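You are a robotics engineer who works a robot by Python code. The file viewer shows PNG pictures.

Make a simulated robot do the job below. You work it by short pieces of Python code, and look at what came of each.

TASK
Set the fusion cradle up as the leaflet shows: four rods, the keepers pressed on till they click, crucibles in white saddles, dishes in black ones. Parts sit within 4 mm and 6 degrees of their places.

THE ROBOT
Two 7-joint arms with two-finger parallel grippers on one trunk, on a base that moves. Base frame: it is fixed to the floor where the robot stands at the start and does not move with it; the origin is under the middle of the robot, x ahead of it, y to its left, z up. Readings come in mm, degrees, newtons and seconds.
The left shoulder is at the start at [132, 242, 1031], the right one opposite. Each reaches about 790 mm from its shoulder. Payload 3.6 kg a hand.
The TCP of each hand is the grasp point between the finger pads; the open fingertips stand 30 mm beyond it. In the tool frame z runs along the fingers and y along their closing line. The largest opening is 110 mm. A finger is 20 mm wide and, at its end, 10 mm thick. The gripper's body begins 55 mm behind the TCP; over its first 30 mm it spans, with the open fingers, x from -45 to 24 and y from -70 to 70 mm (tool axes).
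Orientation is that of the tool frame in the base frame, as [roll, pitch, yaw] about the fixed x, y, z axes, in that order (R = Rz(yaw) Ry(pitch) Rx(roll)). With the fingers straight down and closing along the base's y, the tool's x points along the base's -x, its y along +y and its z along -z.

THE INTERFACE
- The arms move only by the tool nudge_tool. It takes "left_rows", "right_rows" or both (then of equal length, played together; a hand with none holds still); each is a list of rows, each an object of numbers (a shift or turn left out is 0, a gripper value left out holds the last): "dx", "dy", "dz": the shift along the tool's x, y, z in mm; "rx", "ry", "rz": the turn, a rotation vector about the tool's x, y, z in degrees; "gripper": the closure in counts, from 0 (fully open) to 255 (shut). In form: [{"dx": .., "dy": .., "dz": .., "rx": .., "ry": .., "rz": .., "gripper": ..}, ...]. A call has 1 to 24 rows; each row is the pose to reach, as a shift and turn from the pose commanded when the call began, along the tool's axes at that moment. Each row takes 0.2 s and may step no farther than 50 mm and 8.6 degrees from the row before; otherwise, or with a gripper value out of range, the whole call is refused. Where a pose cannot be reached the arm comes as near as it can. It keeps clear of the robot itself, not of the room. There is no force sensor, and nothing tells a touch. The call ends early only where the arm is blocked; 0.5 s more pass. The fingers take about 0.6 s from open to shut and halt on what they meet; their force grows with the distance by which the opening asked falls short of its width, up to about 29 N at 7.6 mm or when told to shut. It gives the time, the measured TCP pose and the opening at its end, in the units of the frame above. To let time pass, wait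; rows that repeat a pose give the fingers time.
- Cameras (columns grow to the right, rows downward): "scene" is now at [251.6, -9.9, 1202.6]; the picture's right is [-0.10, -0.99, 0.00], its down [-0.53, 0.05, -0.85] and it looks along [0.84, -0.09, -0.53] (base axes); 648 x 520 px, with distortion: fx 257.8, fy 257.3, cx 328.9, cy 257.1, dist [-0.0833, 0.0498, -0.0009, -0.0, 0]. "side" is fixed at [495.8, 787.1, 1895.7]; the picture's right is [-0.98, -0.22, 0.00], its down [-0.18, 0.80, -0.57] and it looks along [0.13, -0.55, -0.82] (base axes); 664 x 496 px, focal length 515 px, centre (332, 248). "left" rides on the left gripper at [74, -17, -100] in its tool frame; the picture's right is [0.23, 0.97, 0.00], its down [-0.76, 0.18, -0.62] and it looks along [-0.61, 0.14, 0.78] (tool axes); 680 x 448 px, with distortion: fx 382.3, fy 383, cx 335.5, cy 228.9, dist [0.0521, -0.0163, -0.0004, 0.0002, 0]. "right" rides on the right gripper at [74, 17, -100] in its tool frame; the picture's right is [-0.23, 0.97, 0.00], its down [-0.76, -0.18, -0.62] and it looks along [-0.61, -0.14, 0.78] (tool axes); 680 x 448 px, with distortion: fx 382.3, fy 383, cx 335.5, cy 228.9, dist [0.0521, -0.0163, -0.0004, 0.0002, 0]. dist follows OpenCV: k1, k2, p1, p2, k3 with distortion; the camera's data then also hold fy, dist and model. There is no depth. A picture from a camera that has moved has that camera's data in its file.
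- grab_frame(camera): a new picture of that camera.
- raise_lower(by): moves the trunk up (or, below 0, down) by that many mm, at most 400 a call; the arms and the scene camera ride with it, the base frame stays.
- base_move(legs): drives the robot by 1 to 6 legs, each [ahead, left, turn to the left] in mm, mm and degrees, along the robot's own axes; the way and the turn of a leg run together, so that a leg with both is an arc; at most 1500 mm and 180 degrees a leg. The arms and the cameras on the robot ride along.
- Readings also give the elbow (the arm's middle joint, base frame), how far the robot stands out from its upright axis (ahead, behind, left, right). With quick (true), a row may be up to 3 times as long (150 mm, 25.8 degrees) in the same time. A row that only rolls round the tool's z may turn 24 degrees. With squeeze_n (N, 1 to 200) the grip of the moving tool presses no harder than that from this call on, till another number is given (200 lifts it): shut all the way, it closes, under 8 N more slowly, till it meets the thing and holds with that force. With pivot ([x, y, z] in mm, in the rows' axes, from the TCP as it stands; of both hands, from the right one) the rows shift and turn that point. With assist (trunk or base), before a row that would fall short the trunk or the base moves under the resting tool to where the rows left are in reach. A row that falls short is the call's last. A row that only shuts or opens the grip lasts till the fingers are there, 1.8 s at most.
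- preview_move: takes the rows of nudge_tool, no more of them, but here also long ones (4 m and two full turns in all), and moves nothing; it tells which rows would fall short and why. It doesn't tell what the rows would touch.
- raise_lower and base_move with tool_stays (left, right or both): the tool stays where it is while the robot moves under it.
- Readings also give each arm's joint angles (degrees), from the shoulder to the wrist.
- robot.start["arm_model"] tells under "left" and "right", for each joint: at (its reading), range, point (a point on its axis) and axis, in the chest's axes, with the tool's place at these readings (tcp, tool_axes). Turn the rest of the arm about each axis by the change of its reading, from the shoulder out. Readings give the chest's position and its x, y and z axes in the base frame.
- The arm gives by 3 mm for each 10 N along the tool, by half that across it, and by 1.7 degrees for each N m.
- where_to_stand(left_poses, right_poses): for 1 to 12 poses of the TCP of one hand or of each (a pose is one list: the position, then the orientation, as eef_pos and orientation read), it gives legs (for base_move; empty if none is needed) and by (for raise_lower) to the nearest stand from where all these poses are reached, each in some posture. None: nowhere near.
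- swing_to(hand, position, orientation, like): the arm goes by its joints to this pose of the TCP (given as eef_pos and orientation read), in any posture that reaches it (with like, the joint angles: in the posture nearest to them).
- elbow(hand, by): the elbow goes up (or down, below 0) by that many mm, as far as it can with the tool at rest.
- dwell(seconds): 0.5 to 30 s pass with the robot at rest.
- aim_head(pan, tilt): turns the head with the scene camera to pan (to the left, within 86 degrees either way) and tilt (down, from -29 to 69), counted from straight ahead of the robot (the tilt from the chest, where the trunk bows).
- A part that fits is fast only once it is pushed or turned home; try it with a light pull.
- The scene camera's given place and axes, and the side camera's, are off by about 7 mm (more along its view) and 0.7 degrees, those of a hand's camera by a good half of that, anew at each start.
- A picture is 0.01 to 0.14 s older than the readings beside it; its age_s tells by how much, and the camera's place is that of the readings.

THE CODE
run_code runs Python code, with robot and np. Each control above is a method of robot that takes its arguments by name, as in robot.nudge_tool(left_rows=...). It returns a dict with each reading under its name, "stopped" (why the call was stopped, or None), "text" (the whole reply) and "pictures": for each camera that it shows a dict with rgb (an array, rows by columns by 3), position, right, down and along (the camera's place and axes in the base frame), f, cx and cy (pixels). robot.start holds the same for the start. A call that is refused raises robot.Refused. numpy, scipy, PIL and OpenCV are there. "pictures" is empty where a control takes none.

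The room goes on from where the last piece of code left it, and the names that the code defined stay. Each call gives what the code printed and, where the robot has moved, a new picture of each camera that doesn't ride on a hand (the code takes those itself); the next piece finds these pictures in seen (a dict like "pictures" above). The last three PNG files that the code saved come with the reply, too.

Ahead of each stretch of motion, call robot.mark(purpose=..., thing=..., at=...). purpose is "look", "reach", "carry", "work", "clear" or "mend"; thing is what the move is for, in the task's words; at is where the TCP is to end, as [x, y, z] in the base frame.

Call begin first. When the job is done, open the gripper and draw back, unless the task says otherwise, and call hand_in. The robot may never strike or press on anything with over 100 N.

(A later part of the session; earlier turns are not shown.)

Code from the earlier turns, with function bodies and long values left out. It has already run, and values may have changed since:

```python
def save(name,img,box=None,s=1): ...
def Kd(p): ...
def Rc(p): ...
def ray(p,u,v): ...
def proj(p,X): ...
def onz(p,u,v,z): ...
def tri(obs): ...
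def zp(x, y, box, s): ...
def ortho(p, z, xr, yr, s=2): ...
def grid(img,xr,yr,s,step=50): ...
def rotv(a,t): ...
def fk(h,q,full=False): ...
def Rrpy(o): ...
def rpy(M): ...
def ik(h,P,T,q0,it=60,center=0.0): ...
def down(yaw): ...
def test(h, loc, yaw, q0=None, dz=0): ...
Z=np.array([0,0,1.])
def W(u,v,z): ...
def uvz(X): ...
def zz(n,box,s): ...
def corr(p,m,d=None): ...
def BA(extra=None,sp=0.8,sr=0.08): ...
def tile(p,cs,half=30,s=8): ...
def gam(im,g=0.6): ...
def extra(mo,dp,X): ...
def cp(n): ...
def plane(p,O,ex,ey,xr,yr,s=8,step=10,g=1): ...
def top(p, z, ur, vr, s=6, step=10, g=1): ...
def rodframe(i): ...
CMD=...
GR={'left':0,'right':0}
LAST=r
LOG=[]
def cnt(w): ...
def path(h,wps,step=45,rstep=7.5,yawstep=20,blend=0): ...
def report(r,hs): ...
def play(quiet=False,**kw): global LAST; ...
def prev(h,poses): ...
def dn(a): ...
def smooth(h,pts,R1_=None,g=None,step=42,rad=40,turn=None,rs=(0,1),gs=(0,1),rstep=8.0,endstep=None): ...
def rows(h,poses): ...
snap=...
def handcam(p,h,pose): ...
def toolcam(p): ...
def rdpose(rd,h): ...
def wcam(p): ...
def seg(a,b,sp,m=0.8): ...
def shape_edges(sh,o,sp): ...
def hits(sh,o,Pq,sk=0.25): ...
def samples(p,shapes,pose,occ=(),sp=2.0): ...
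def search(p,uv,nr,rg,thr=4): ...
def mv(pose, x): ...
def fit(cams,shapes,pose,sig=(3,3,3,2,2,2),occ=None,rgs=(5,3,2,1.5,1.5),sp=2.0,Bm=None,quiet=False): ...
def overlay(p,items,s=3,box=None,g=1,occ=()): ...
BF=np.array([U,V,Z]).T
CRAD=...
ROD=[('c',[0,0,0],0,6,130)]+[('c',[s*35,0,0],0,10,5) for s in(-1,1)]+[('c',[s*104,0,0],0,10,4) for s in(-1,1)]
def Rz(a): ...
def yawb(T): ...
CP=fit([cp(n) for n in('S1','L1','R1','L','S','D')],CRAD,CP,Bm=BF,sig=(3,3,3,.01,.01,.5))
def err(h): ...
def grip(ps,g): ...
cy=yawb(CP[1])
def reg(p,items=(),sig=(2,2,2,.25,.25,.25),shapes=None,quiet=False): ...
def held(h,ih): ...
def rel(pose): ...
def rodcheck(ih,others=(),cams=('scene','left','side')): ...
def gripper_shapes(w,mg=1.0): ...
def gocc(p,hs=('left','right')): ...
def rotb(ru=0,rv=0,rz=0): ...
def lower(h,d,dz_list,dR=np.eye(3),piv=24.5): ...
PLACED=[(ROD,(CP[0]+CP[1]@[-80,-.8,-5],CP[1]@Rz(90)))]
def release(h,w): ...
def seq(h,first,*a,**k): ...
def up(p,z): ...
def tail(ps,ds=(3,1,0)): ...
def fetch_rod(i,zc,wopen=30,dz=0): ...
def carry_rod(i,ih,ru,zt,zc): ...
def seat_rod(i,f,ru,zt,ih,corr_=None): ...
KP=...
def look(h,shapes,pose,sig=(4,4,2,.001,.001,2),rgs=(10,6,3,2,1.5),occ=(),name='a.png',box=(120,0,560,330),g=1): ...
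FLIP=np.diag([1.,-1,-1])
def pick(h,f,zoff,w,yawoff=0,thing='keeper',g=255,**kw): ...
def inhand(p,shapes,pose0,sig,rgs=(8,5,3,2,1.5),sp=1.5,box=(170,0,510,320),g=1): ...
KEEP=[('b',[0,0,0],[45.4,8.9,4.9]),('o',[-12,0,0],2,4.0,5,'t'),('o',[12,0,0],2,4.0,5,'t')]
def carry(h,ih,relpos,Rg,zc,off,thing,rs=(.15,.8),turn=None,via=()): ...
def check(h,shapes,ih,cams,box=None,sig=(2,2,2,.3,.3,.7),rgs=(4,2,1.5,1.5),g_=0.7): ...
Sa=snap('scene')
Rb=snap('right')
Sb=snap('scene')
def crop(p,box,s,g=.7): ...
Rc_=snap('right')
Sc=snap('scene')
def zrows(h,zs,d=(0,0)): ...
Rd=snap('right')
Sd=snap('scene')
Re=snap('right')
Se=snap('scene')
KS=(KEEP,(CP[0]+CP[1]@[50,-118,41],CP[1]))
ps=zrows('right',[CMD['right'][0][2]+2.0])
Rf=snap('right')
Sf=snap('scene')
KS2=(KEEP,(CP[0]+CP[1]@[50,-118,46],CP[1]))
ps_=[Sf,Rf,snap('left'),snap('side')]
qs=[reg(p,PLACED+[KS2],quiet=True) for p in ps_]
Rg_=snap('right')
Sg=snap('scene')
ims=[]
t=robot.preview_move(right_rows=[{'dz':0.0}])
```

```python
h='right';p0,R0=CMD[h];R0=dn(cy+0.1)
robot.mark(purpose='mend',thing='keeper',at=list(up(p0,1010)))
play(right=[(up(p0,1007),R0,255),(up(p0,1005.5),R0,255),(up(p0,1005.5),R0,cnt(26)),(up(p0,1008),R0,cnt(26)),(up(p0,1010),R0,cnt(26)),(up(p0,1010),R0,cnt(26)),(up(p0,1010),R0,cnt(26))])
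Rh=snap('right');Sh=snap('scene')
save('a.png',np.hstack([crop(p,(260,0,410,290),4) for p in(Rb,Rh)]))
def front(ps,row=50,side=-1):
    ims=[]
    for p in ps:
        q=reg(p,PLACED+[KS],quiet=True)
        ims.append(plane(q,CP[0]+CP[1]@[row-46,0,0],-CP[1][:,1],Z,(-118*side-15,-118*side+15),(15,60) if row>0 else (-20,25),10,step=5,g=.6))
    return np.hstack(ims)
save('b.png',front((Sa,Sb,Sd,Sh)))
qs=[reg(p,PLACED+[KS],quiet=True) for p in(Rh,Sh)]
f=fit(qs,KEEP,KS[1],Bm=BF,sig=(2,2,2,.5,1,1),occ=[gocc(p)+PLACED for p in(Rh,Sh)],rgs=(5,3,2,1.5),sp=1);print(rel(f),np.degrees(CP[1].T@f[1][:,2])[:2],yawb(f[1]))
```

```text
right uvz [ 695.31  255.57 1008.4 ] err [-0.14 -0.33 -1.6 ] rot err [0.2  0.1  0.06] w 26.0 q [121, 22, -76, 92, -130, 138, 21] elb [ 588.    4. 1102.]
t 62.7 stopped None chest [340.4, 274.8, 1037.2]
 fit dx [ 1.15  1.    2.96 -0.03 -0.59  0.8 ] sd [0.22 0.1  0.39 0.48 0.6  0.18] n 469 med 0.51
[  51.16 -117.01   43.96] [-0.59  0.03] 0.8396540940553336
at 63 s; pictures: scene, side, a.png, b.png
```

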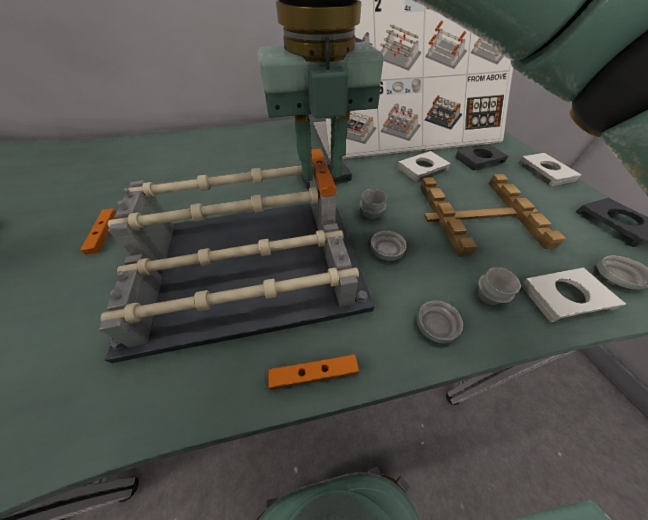

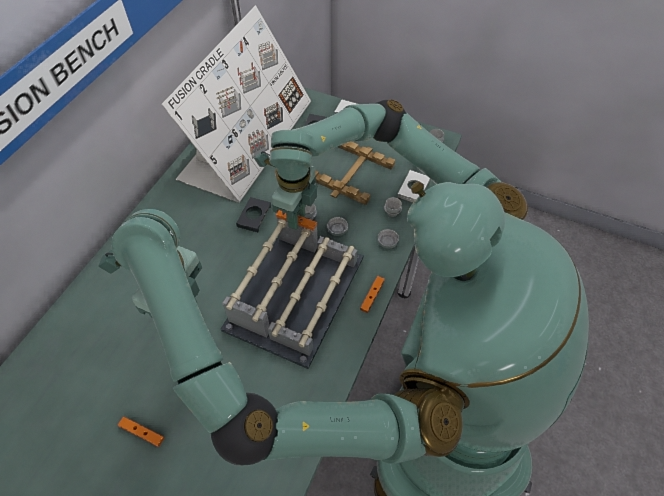

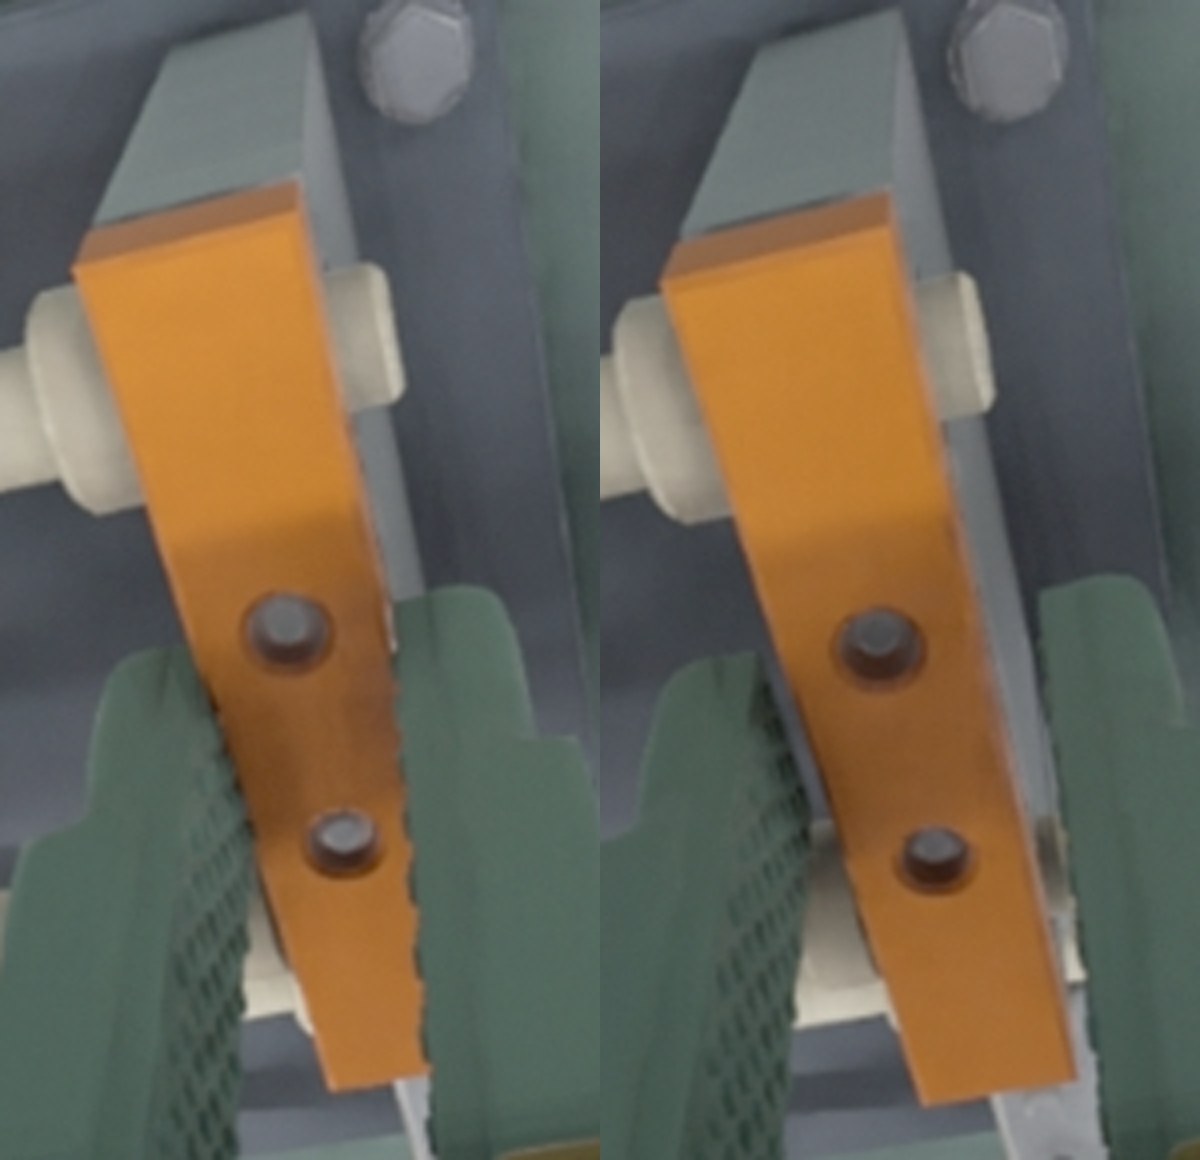

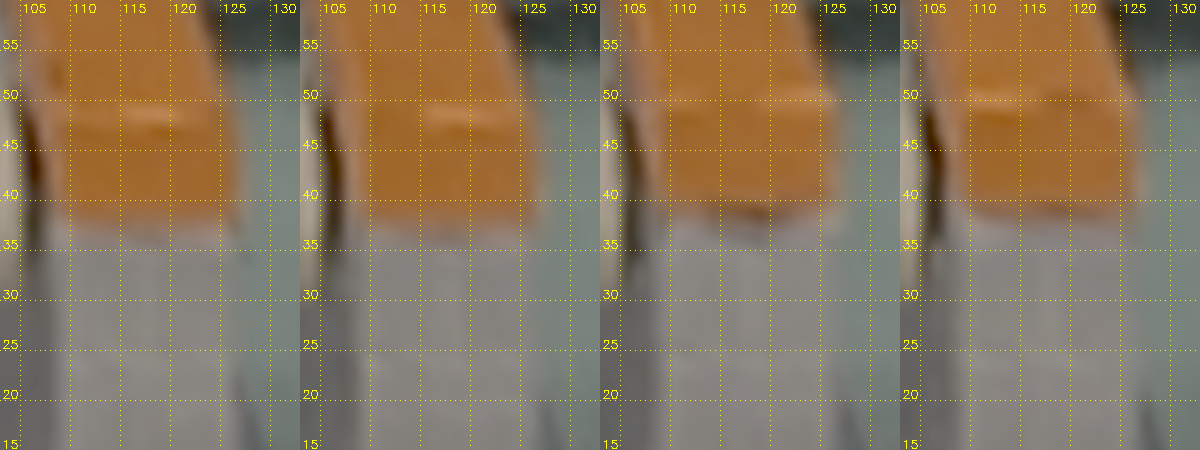

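```python
p0,R0=CMD[h];p1=p0+W(0,-0.8,0.8)
robot.mark(purpose='mend',thing='keeper',at=list(p1+Z*15))
play(right=[(p1,R0,cnt(26)),(p1,R0,255)]+[(p1+Z*z,R0,255) for z in(4,10,15,15,15)])
ihk,im=inhand(snap('right'),KEEP,(np.array([1.8,0,26.]),FLIP),(3,1,3,.3,.5,1),sp=1,rgs=(6,3,2,1.5))
ihk=(ihk[0]+[-.9,0,1.8],ihk[1])
f=check('right',KEEP,ihk,('right','scene','side'),rgs=(6,4,2,1.5,1.5))
```

```text
right uvz [ 696.93  254.56 1024.2 ] err [ 1.48 -0.54 -1.6 ] rot err [0.2  0.2  0.06] w 16.6 q [123, 22, -76, 90, -129, 139, 19] elb [ 589.    5. 1115.]
t 64.4 stopped None chest [339.5, 274.9, 1037.2]
 fit dx [-0.73 -0.06 -0.68  0.05  0.06  0.13] sd [0.2  0.12 0.54 0.29 0.36 0.15] n 249 med 0.32
 in hand [ 1.07 -0.06 25.32] [0.05 0.06 0.13]
 fit dx [-1.42 -0.68  0.34 -0.06  0.18  0.22] sd [0.17 0.26 0.54 0.2  0.21 0.06] n 312 med 0.31
readings [  49.28 -119.65   58.95] yaw 0.03 up leans [ 0.15 -0.25]
 fit dx [ 1.64  0.46  1.44  0.03 -0.   -0.24] sd [0.21 0.14 0.62 0.29 0.27 0.17] n 192 med 0.31
['right'] [  50.92 -119.2    60.39] yaw -0.21 up leans [ 0.14 -0.29]
 fit dx [ 1.4   0.59  0.5  -0.    0.02 -0.21] sd [0.12 0.09 0.29 0.29 0.26 0.16] n 527 med 0.31
['right', 'scene', 'side'] [  50.68 -119.06   59.45] yaw -0.19 up leans [ 0.17 -0.25]
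at 64 s; pictures: scene, side, a.png, b.png
```

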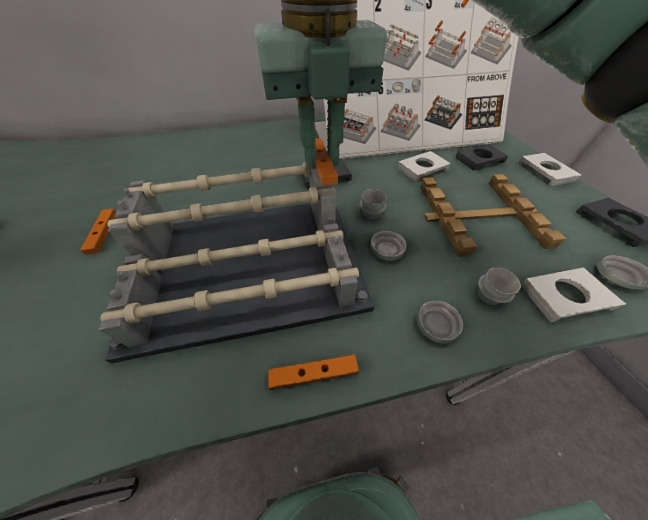

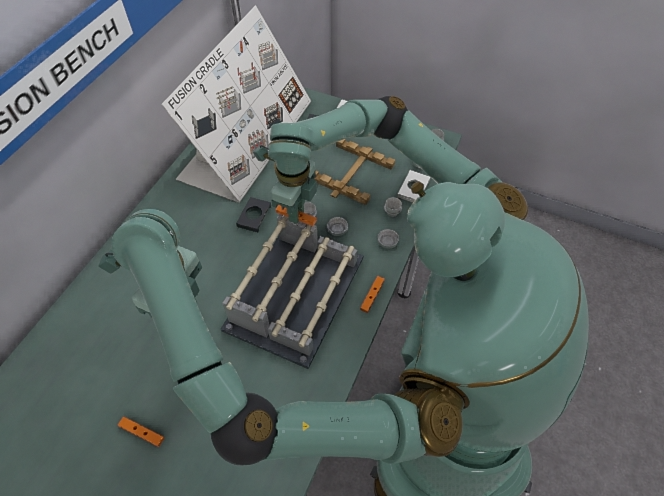

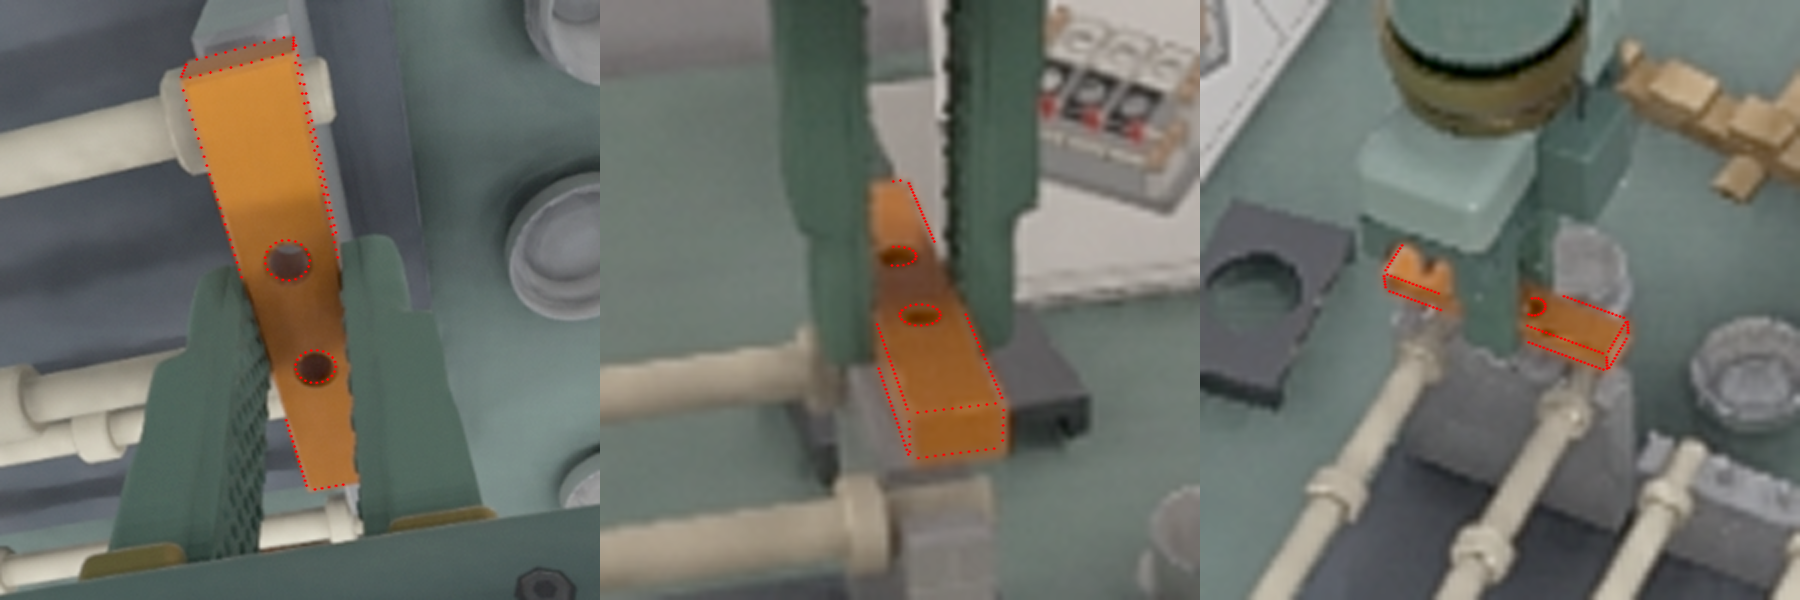

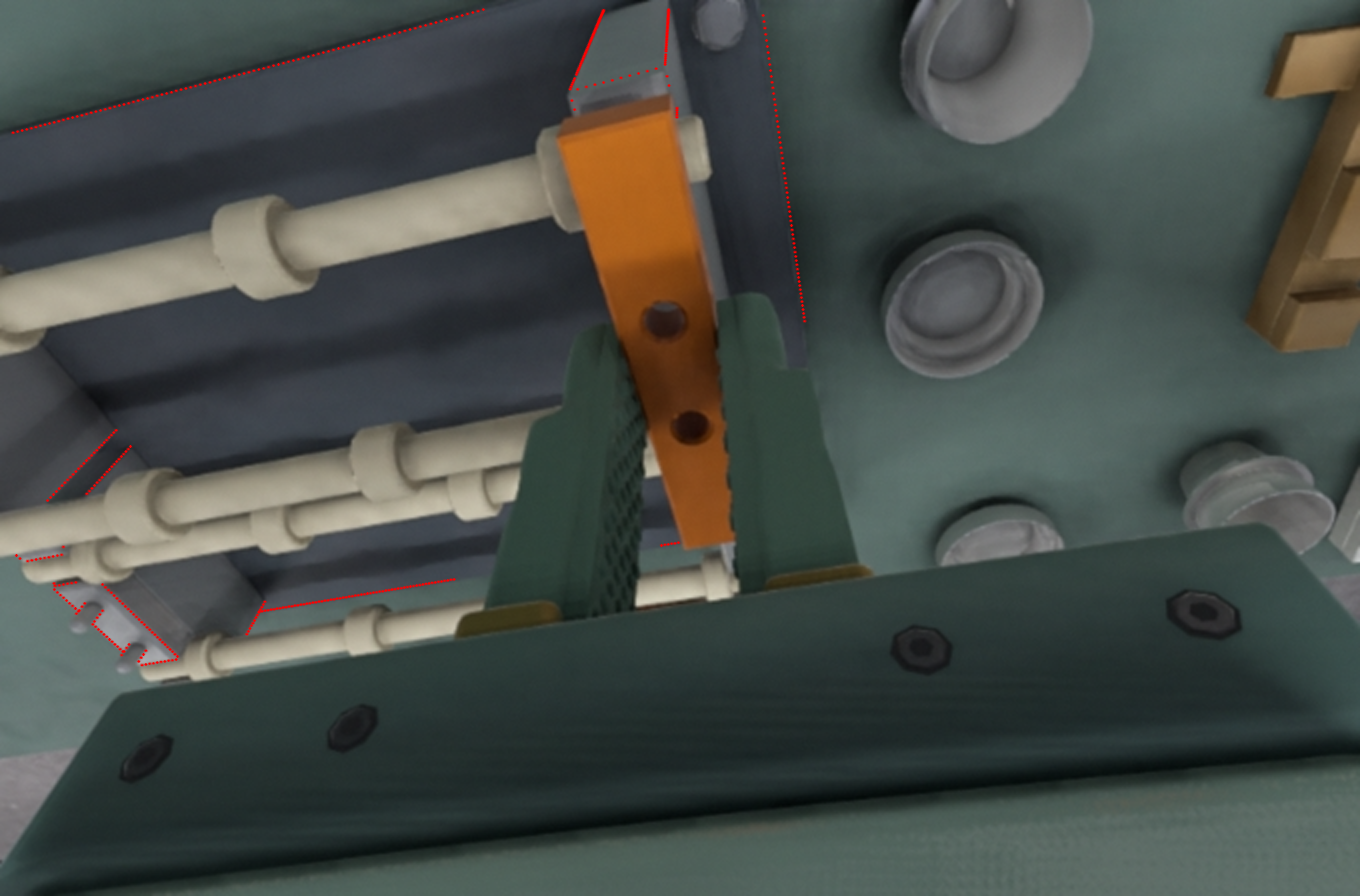

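```python
zN=CMD[h][0][2]-17.0
robot.mark(purpose='work',thing='keeper',at=list(up(CMD[h][0],zN)))
play(right=zrows(h,[zN+14,zN+10,zN+6,zN+2,zN-2,zN-6,zN-9,zN-9,zN-9,zN-9],(-.6,.55)))
Ri=snap('right');Si=snap('scene')
_,im=inhand(Ri,KEEP,ihk,(3,1,3,.3,.5,1),sp=1,rgs=(6,3,2,1.5))
save('a.png',np.hstack([crop(p,(260,0,410,290),4) for p in(Rb,Ri)]))
save('b.png',front((Sa,Sb,Sd,Sh,Si)))
```

```text
right uvz [ 696.21  255.64 1006.9 ] err [ 1.36 -0.01  7.1 ] rot err [ 0.2  -0.2  -0.14] w 16.6 q [121, 22, -76, 92, -130, 138, 21] elb [ 593.    2. 1104.]
t 66.5 stopped None chest [338.8, 274.9, 1038.2]
 fit dx [ 0.94  0.05 -1.99  0.05 -0.11 -0.04] sd [0.2  0.12 0.52 0.29 0.36 0.16] n 249 med 0.34
 in hand [ 1.12 -0.01 25.13] [ 0.05 -0.11 -0.04]
at 67 s; pictures: scene, side, a.png, b.png
```

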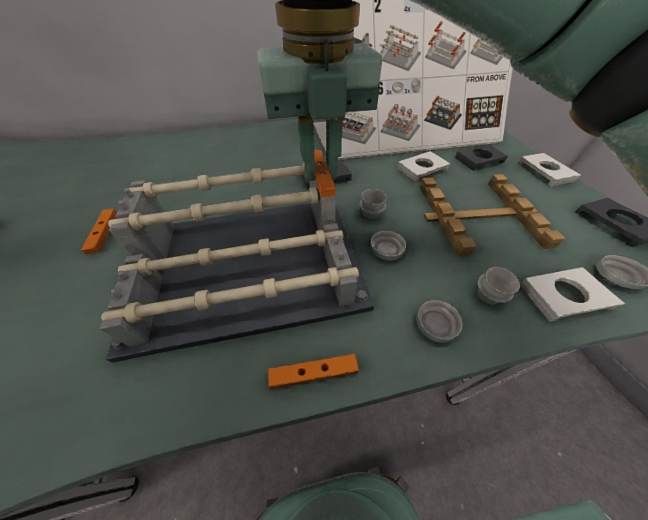

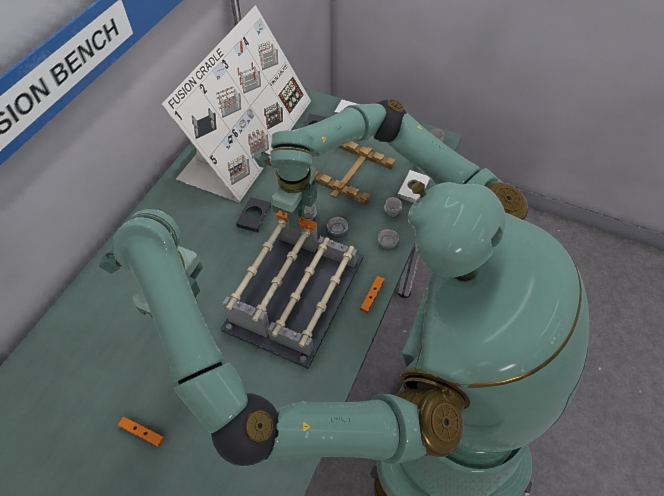

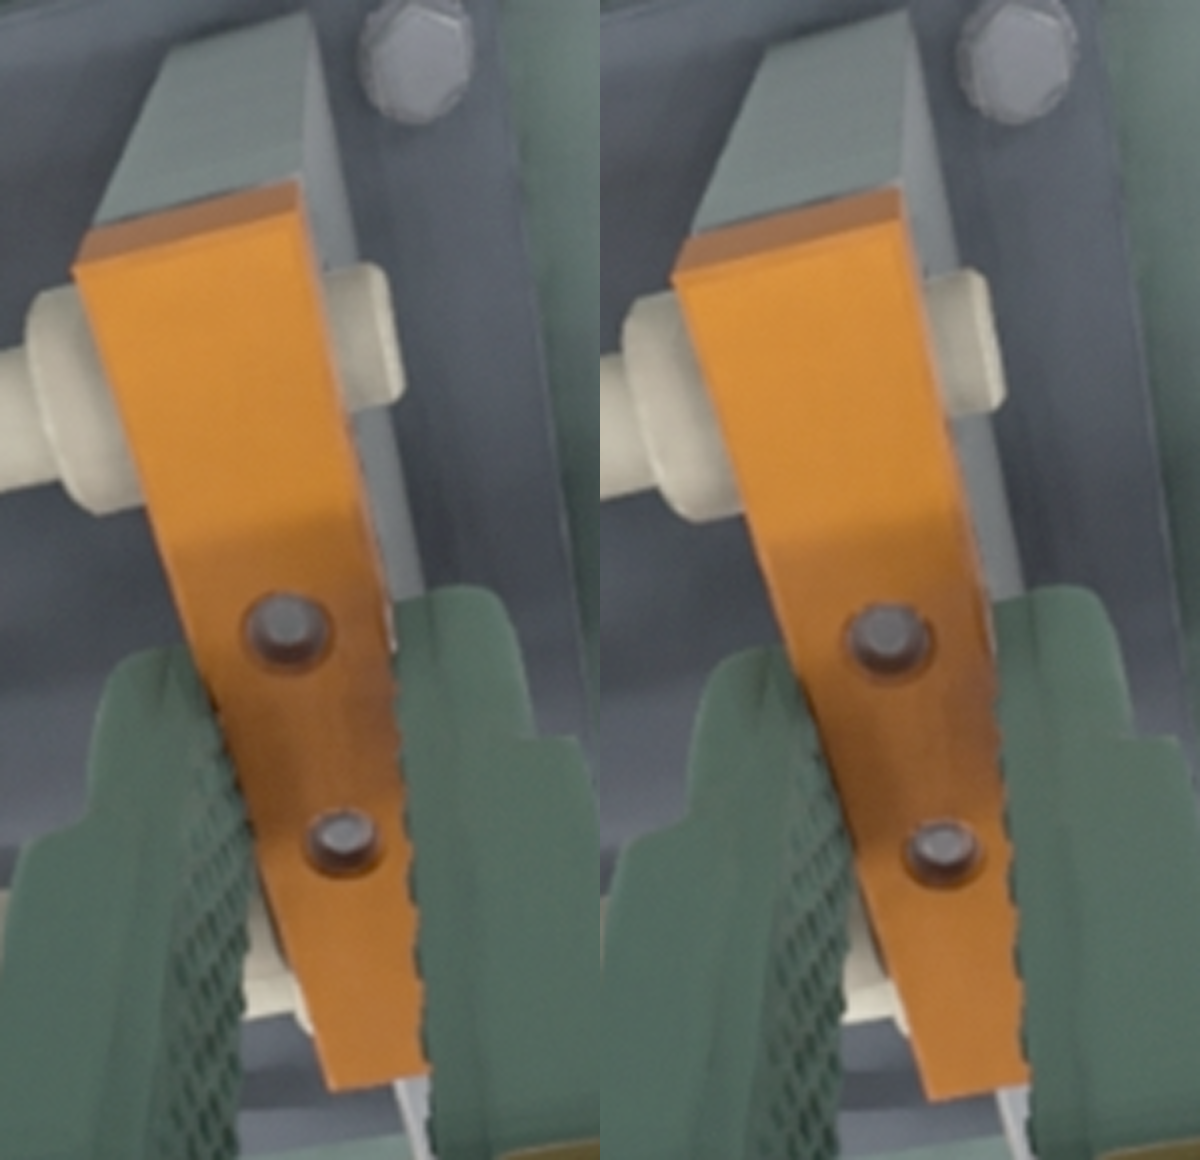

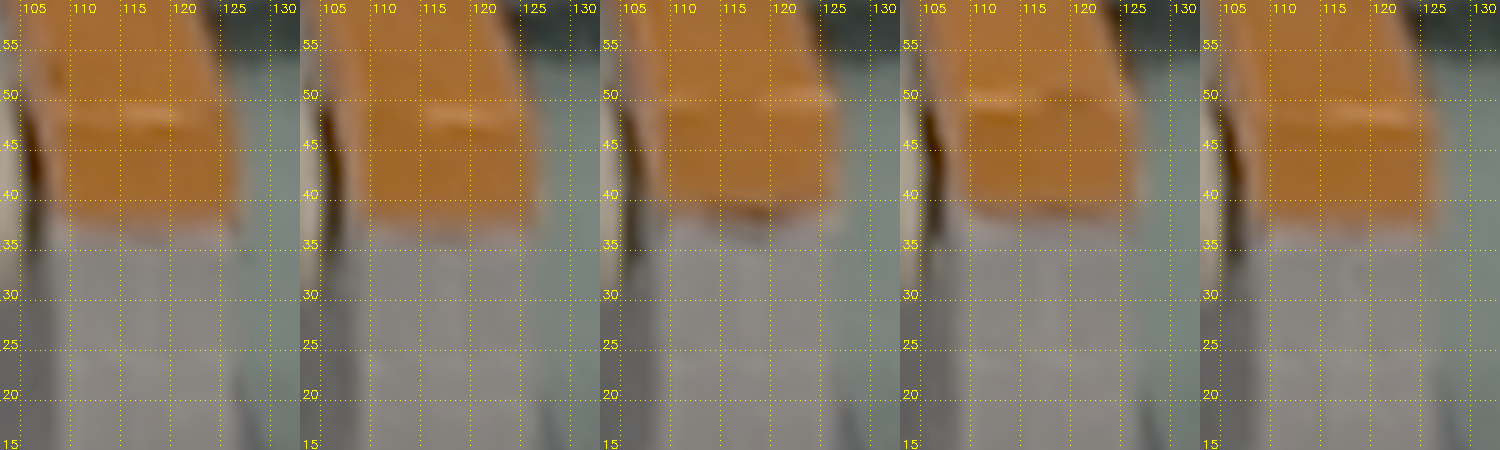

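```python
zN=1008.5
robot.mark(purpose='work',thing='keeper',at=list(up(CMD[h][0],zN+1.5)))
play(right=zrows(h,[zN-4,zN,zN+1.5,zN+1.5,zN+1.5]))
Rj=snap('right');Sj=snap('scene')
save('a.png',np.hstack([crop(p,(260,0,410,290),4) for p in(Ri,Rj)]))
save('b.png',front((Sb,Sh,Si,Sj)))
```

```text
right uvz [ 696.31  255.66 1006.9 ] err [ 1.46  0.01 -3.1 ] rot err [ 0.1  -0.1  -0.04] w 16.6 q [121, 22, -76, 92, -129, 138, 21] elb [ 589.    1. 1100.]
t 67.6 stopped None chest [340.8, 273.9, 1036.8]
at 68 s; pictures: scene, side, a.png, b.png
```

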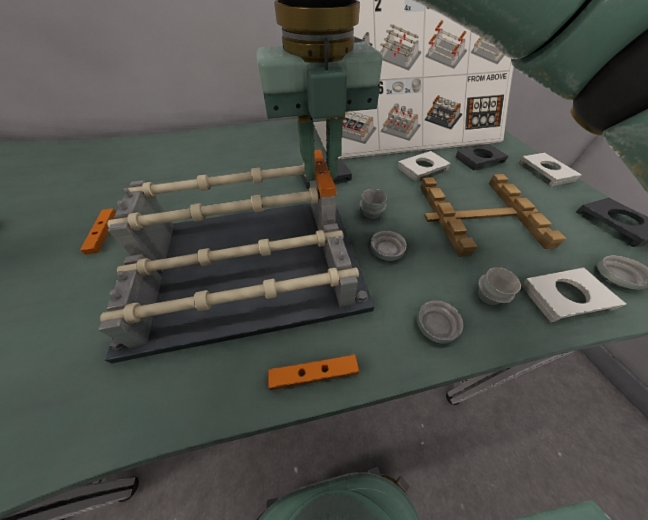

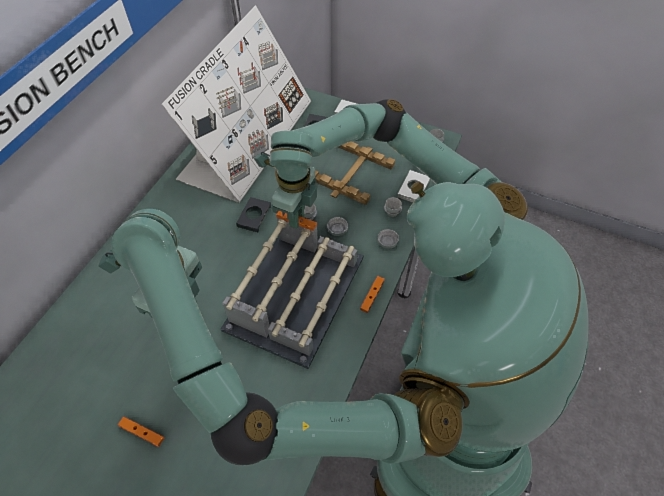

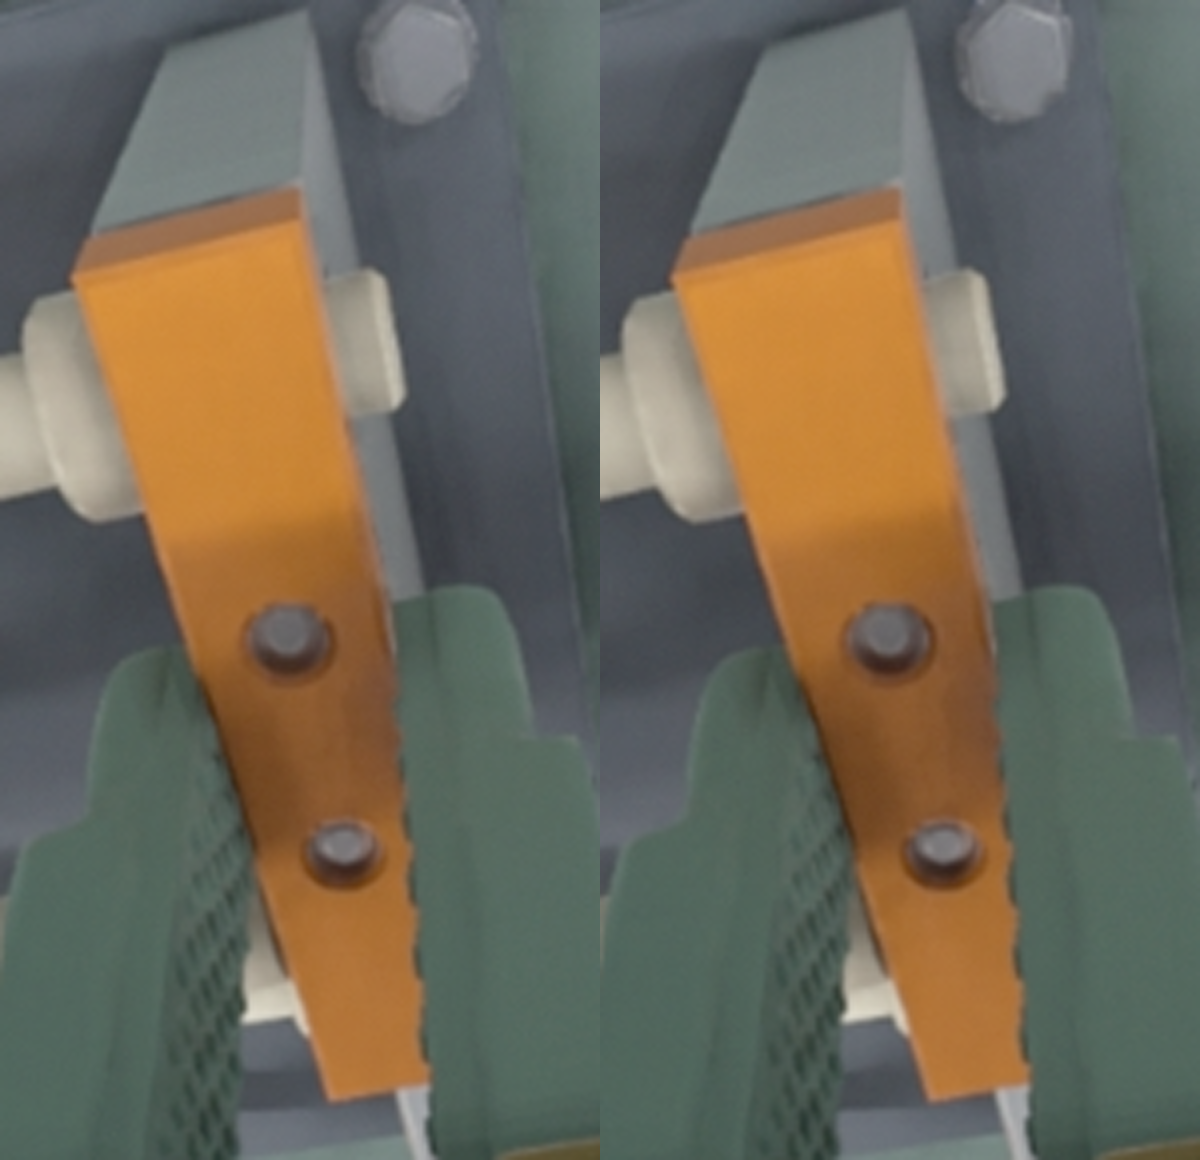

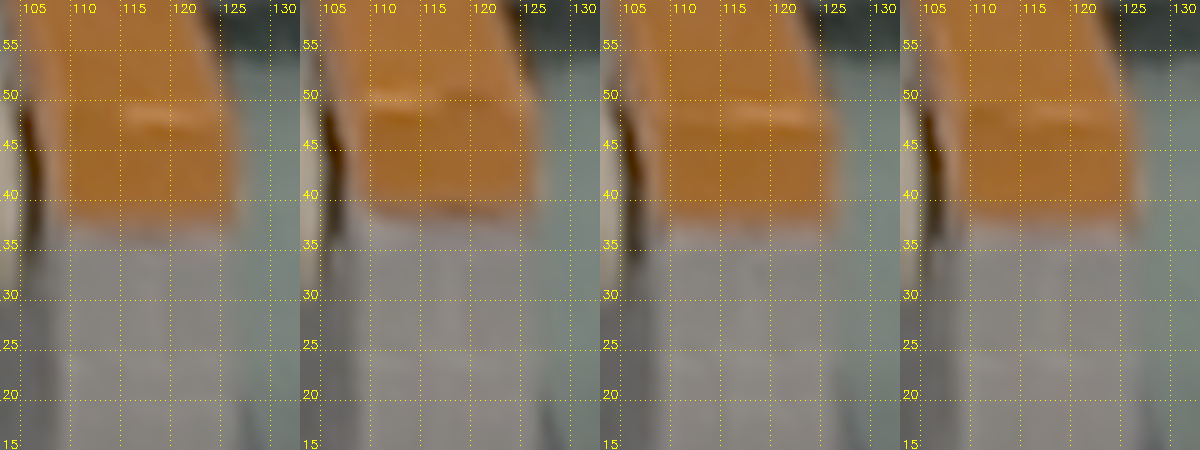

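```python
PLACED.append((KEEP,(CP[0]+CP[1]@[50,-118,42.5],CP[1].copy())))
def play(quiet=False,**kw):
    global LAST
    ps={h:list(kw.pop(h)) for h in('left','right') if h in kw}
    n=max(len(v) for v in ps.values())
    for h in ps: ps[h]+=[ps[h][-1]]*(n-len(ps[h]))
    nch=int(np.ceil(n/24));cut=[int(round(n*i/nch)) for i in range(nch+1)]
    for a,b in zip(cut[:-1],cut[1:]):
        r=robot.nudge_tool(**{h+'_rows':rows(h,ps[h][a:b]) for h in ps},**kw)
        LAST=r
        for h in ps: CMD[h]=ps[h][b-1][:2];GR[h]=ps[h][b-1][2]
        LOG.append(({h:CMD[h] for h in CMD},{k:v for k,v in r.items() if k!='pictures'}))
        if r['stopped']:
            report(r,ps)
            for h in ps:
                if h in str(r['stopped']): CMD[h]=rdpose(r,h)
            raise RuntimeError('stopped: '+str(r['stopped']))
    if not quiet: report(r,ps)
    return r
def ok(h,ps):
    idx=np.unique(np.linspace(0,len(ps)-1,min(24,len(ps))).round().astype(int))
    t=robot.preview_move(**{h+'_rows':rows(h,[ps[i] for i in idx])})['text'];print(t,len(ps));assert 'every row' in t
h='right';p0=up(CMD[h][0],zN)
tg=up(KP[1][0],950)-W(1,0,0)
ps=seq(h,[(p0,CMD[h][1],cnt(30))],[up(p0,1050),W(560,280,1030),up(tg,990),tg],dn(yawb(KP[1][1])),cnt(34),rs=(.15,.85),endstep=8,rad=40)
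ps=ps+[ps[-1]]
ok(h,ps+[(up(tg,912),ps[-1][1],0)])
robot.mark(purpose='clear',thing='keeper',at=list(up(p0,1050)))
play(right=ps[:1],quiet=True)
robot.mark(purpose='reach',thing='keeper',at=list(up(tg,912)))
play(right=ps[1:])
f=look(h,KEEP,KP[1])
save('b.png',front((Sh,Sj,snap('scene'))))
```

```text
every row is in reach 18
right uvz [487.98 308.07 947.6 ] err [ 1.75 -1.09 -2.4 ] rot err [-0.2  -0.09 -0.1 ] w 34.2 q [114, 12, -72, 130, -117, 126, -11] elb [ 603.   49. 1077.]
t 72.0 stopped None chest [337.8, 274.7, 1039.1]
 fit dx [-0.27 -0.86  1.12 -0.    0.    0.18] sd [0.12 0.21 0.6  0.   0.   0.18] n 263 med 0.43
 seen at [486.96 308.3  885.49] yaw 87.58
at 72 s; pictures: scene, side, a.png, b.png
```

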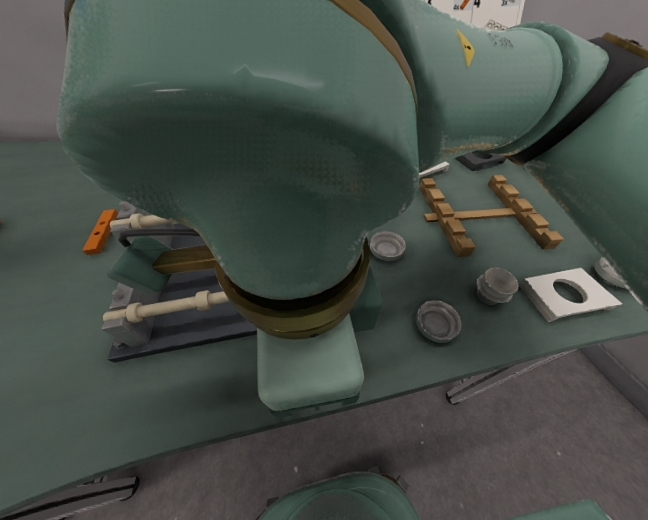

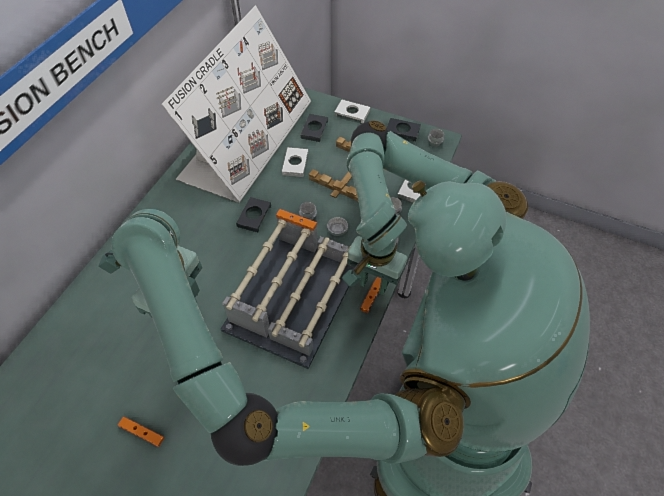

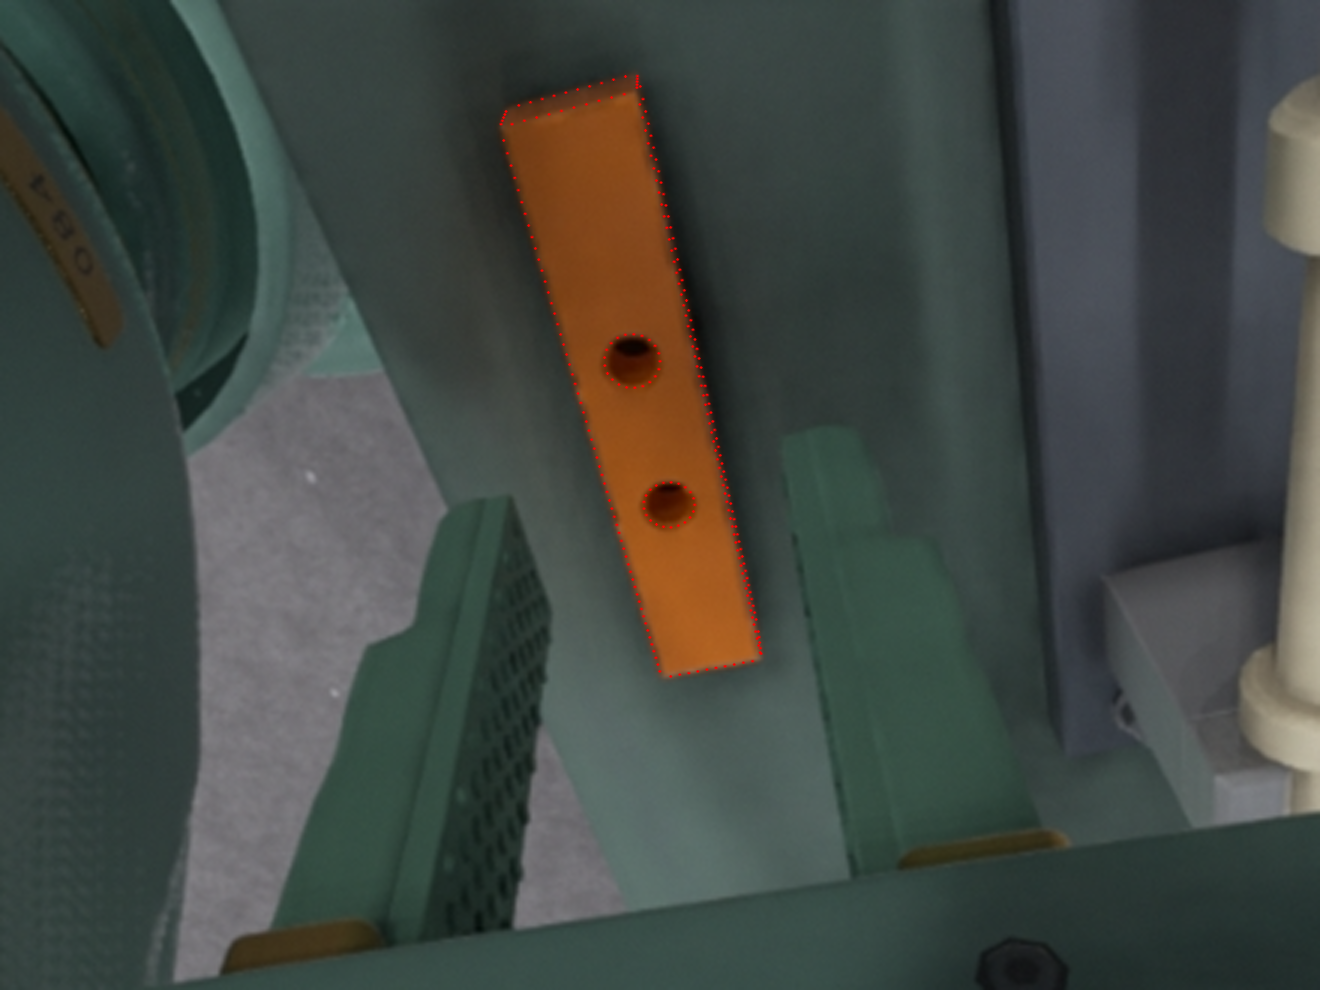

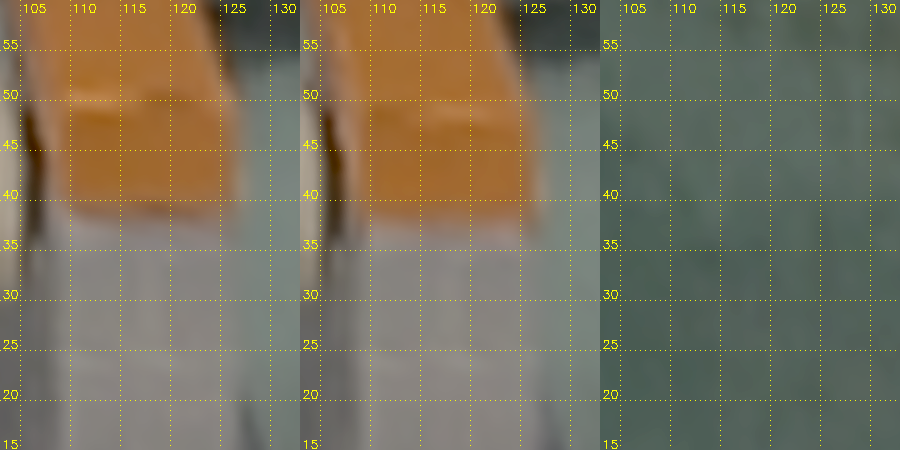

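```python
pick('right',f,26.3,30)
assert 15.5<LAST['right_width']<18
ihk,im=inhand(snap('right'),KEEP,(np.array([0.5,0,26.]),FLIP),(3,1,3,.3,.5,1),sp=1)
def unbias(ih): return (ih[0]+[-.7,0,1.5],ih[1])
def carry(h,ih,relpos,Rg,zc,off,thing,rs=(.15,.8),turn=None,via=(),rad=45):
    p0=CMD[h][0];tg=CP[0]+CP[1]@np.array(relpos,float)-Rg@ih[0]-W(*off)
    ps=smooth(h,[up(p0,zc)]+list(via)+[up(tg,zc),tg],Rg,rs=rs,endstep=6,rad=rad,turn=turn);ps+=[ps[-1]]
    ok(h,ps)
    robot.mark(purpose='carry',thing=thing,at=list(tg))
    play(**{h:ps})
carry('right',unbias(ihk),(-50,-118.3,22),dn(cy+0.25),1015,(2.3,0.2,-1.8),'keeper',rs=(.1,.85))
ihk,im=inhand(snap('right'),KEEP,ihk,(3,1,3,.3,.5,1),sp=1,rgs=(3,2,1.5))
f=check('right',KEEP,unbias(ihk),('right','scene','side'),rgs=(6,4,2,1.5,1.5))
```

```text
right uvz [486.91 308.37 910.7 ] err [ 1.34 -0.81 -3.01] rot err [ 0.2  -0.01 -0.16] w 17.2 q [110, 13, -76, 133, -122, 124, -9] elb [ 610.   50. 1047.]
t 73.9 stopped None chest [339.6, 273.7, 1037.1]
 fit dx [-0.64  0.18 -1.46  0.06  0.07  0.2 ] sd [0.21 0.12 0.48 0.3  0.37 0.15] n 261 med 0.26
 in hand [-0.14  0.18 24.54] [0.06 0.07 0.2 ]
every row is in reach 15
right uvz [597.81 256.68 985.8 ] err [ 1.54  0.69 -2.16] rot err [-0.1   0.1  -0.09] w 17.2 q [115, 25, -69, 116, -127, 140, 40] elb [ 587.  -14. 1076.]
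t 77.2 stopped None chest [339.4, 273.7, 1037.5]
 fit dx [-0.13 -0.17  0.28  0.03 -0.13 -0.03] sd [0.24 0.13 0.57 0.29 0.38 0.18] n 247 med 0.41
 in hand [-0.27  0.02 24.82] [ 0.03 -0.13 -0.03]
 fit dx [-0.66  0.81  0.25 -0.09  0.03  0.02] sd [0.69 0.23 1.89 0.21 0.25 0.15] n 74 med 0.24
readings [ -50.94 -117.69   21.36] yaw -0.01 up leans [0.16 0.01]
 fit dx [-0.16 -0.59 -0.46  0.01 -0.03 -0.12] sd [0.29 0.13 0.57 0.29 0.28 0.18] n 161 med 0.36
['right'] [ -51.1  -118.28   20.9 ] yaw -0.13 up leans [0.13 0.  ]
 fit dx [ 1.   -0.64 -0.18  0.05 -0.   -0.08] sd [0.14 0.09 0.31 0.29 0.27 0.15] n 514 med 0.31
['right', 'scene', 'side'] [ -49.94 -118.32   21.18] yaw -0.09 up leans [ 0.16 -0.03]
at 77 s; pictures: scene, side, a.png, b.png
```

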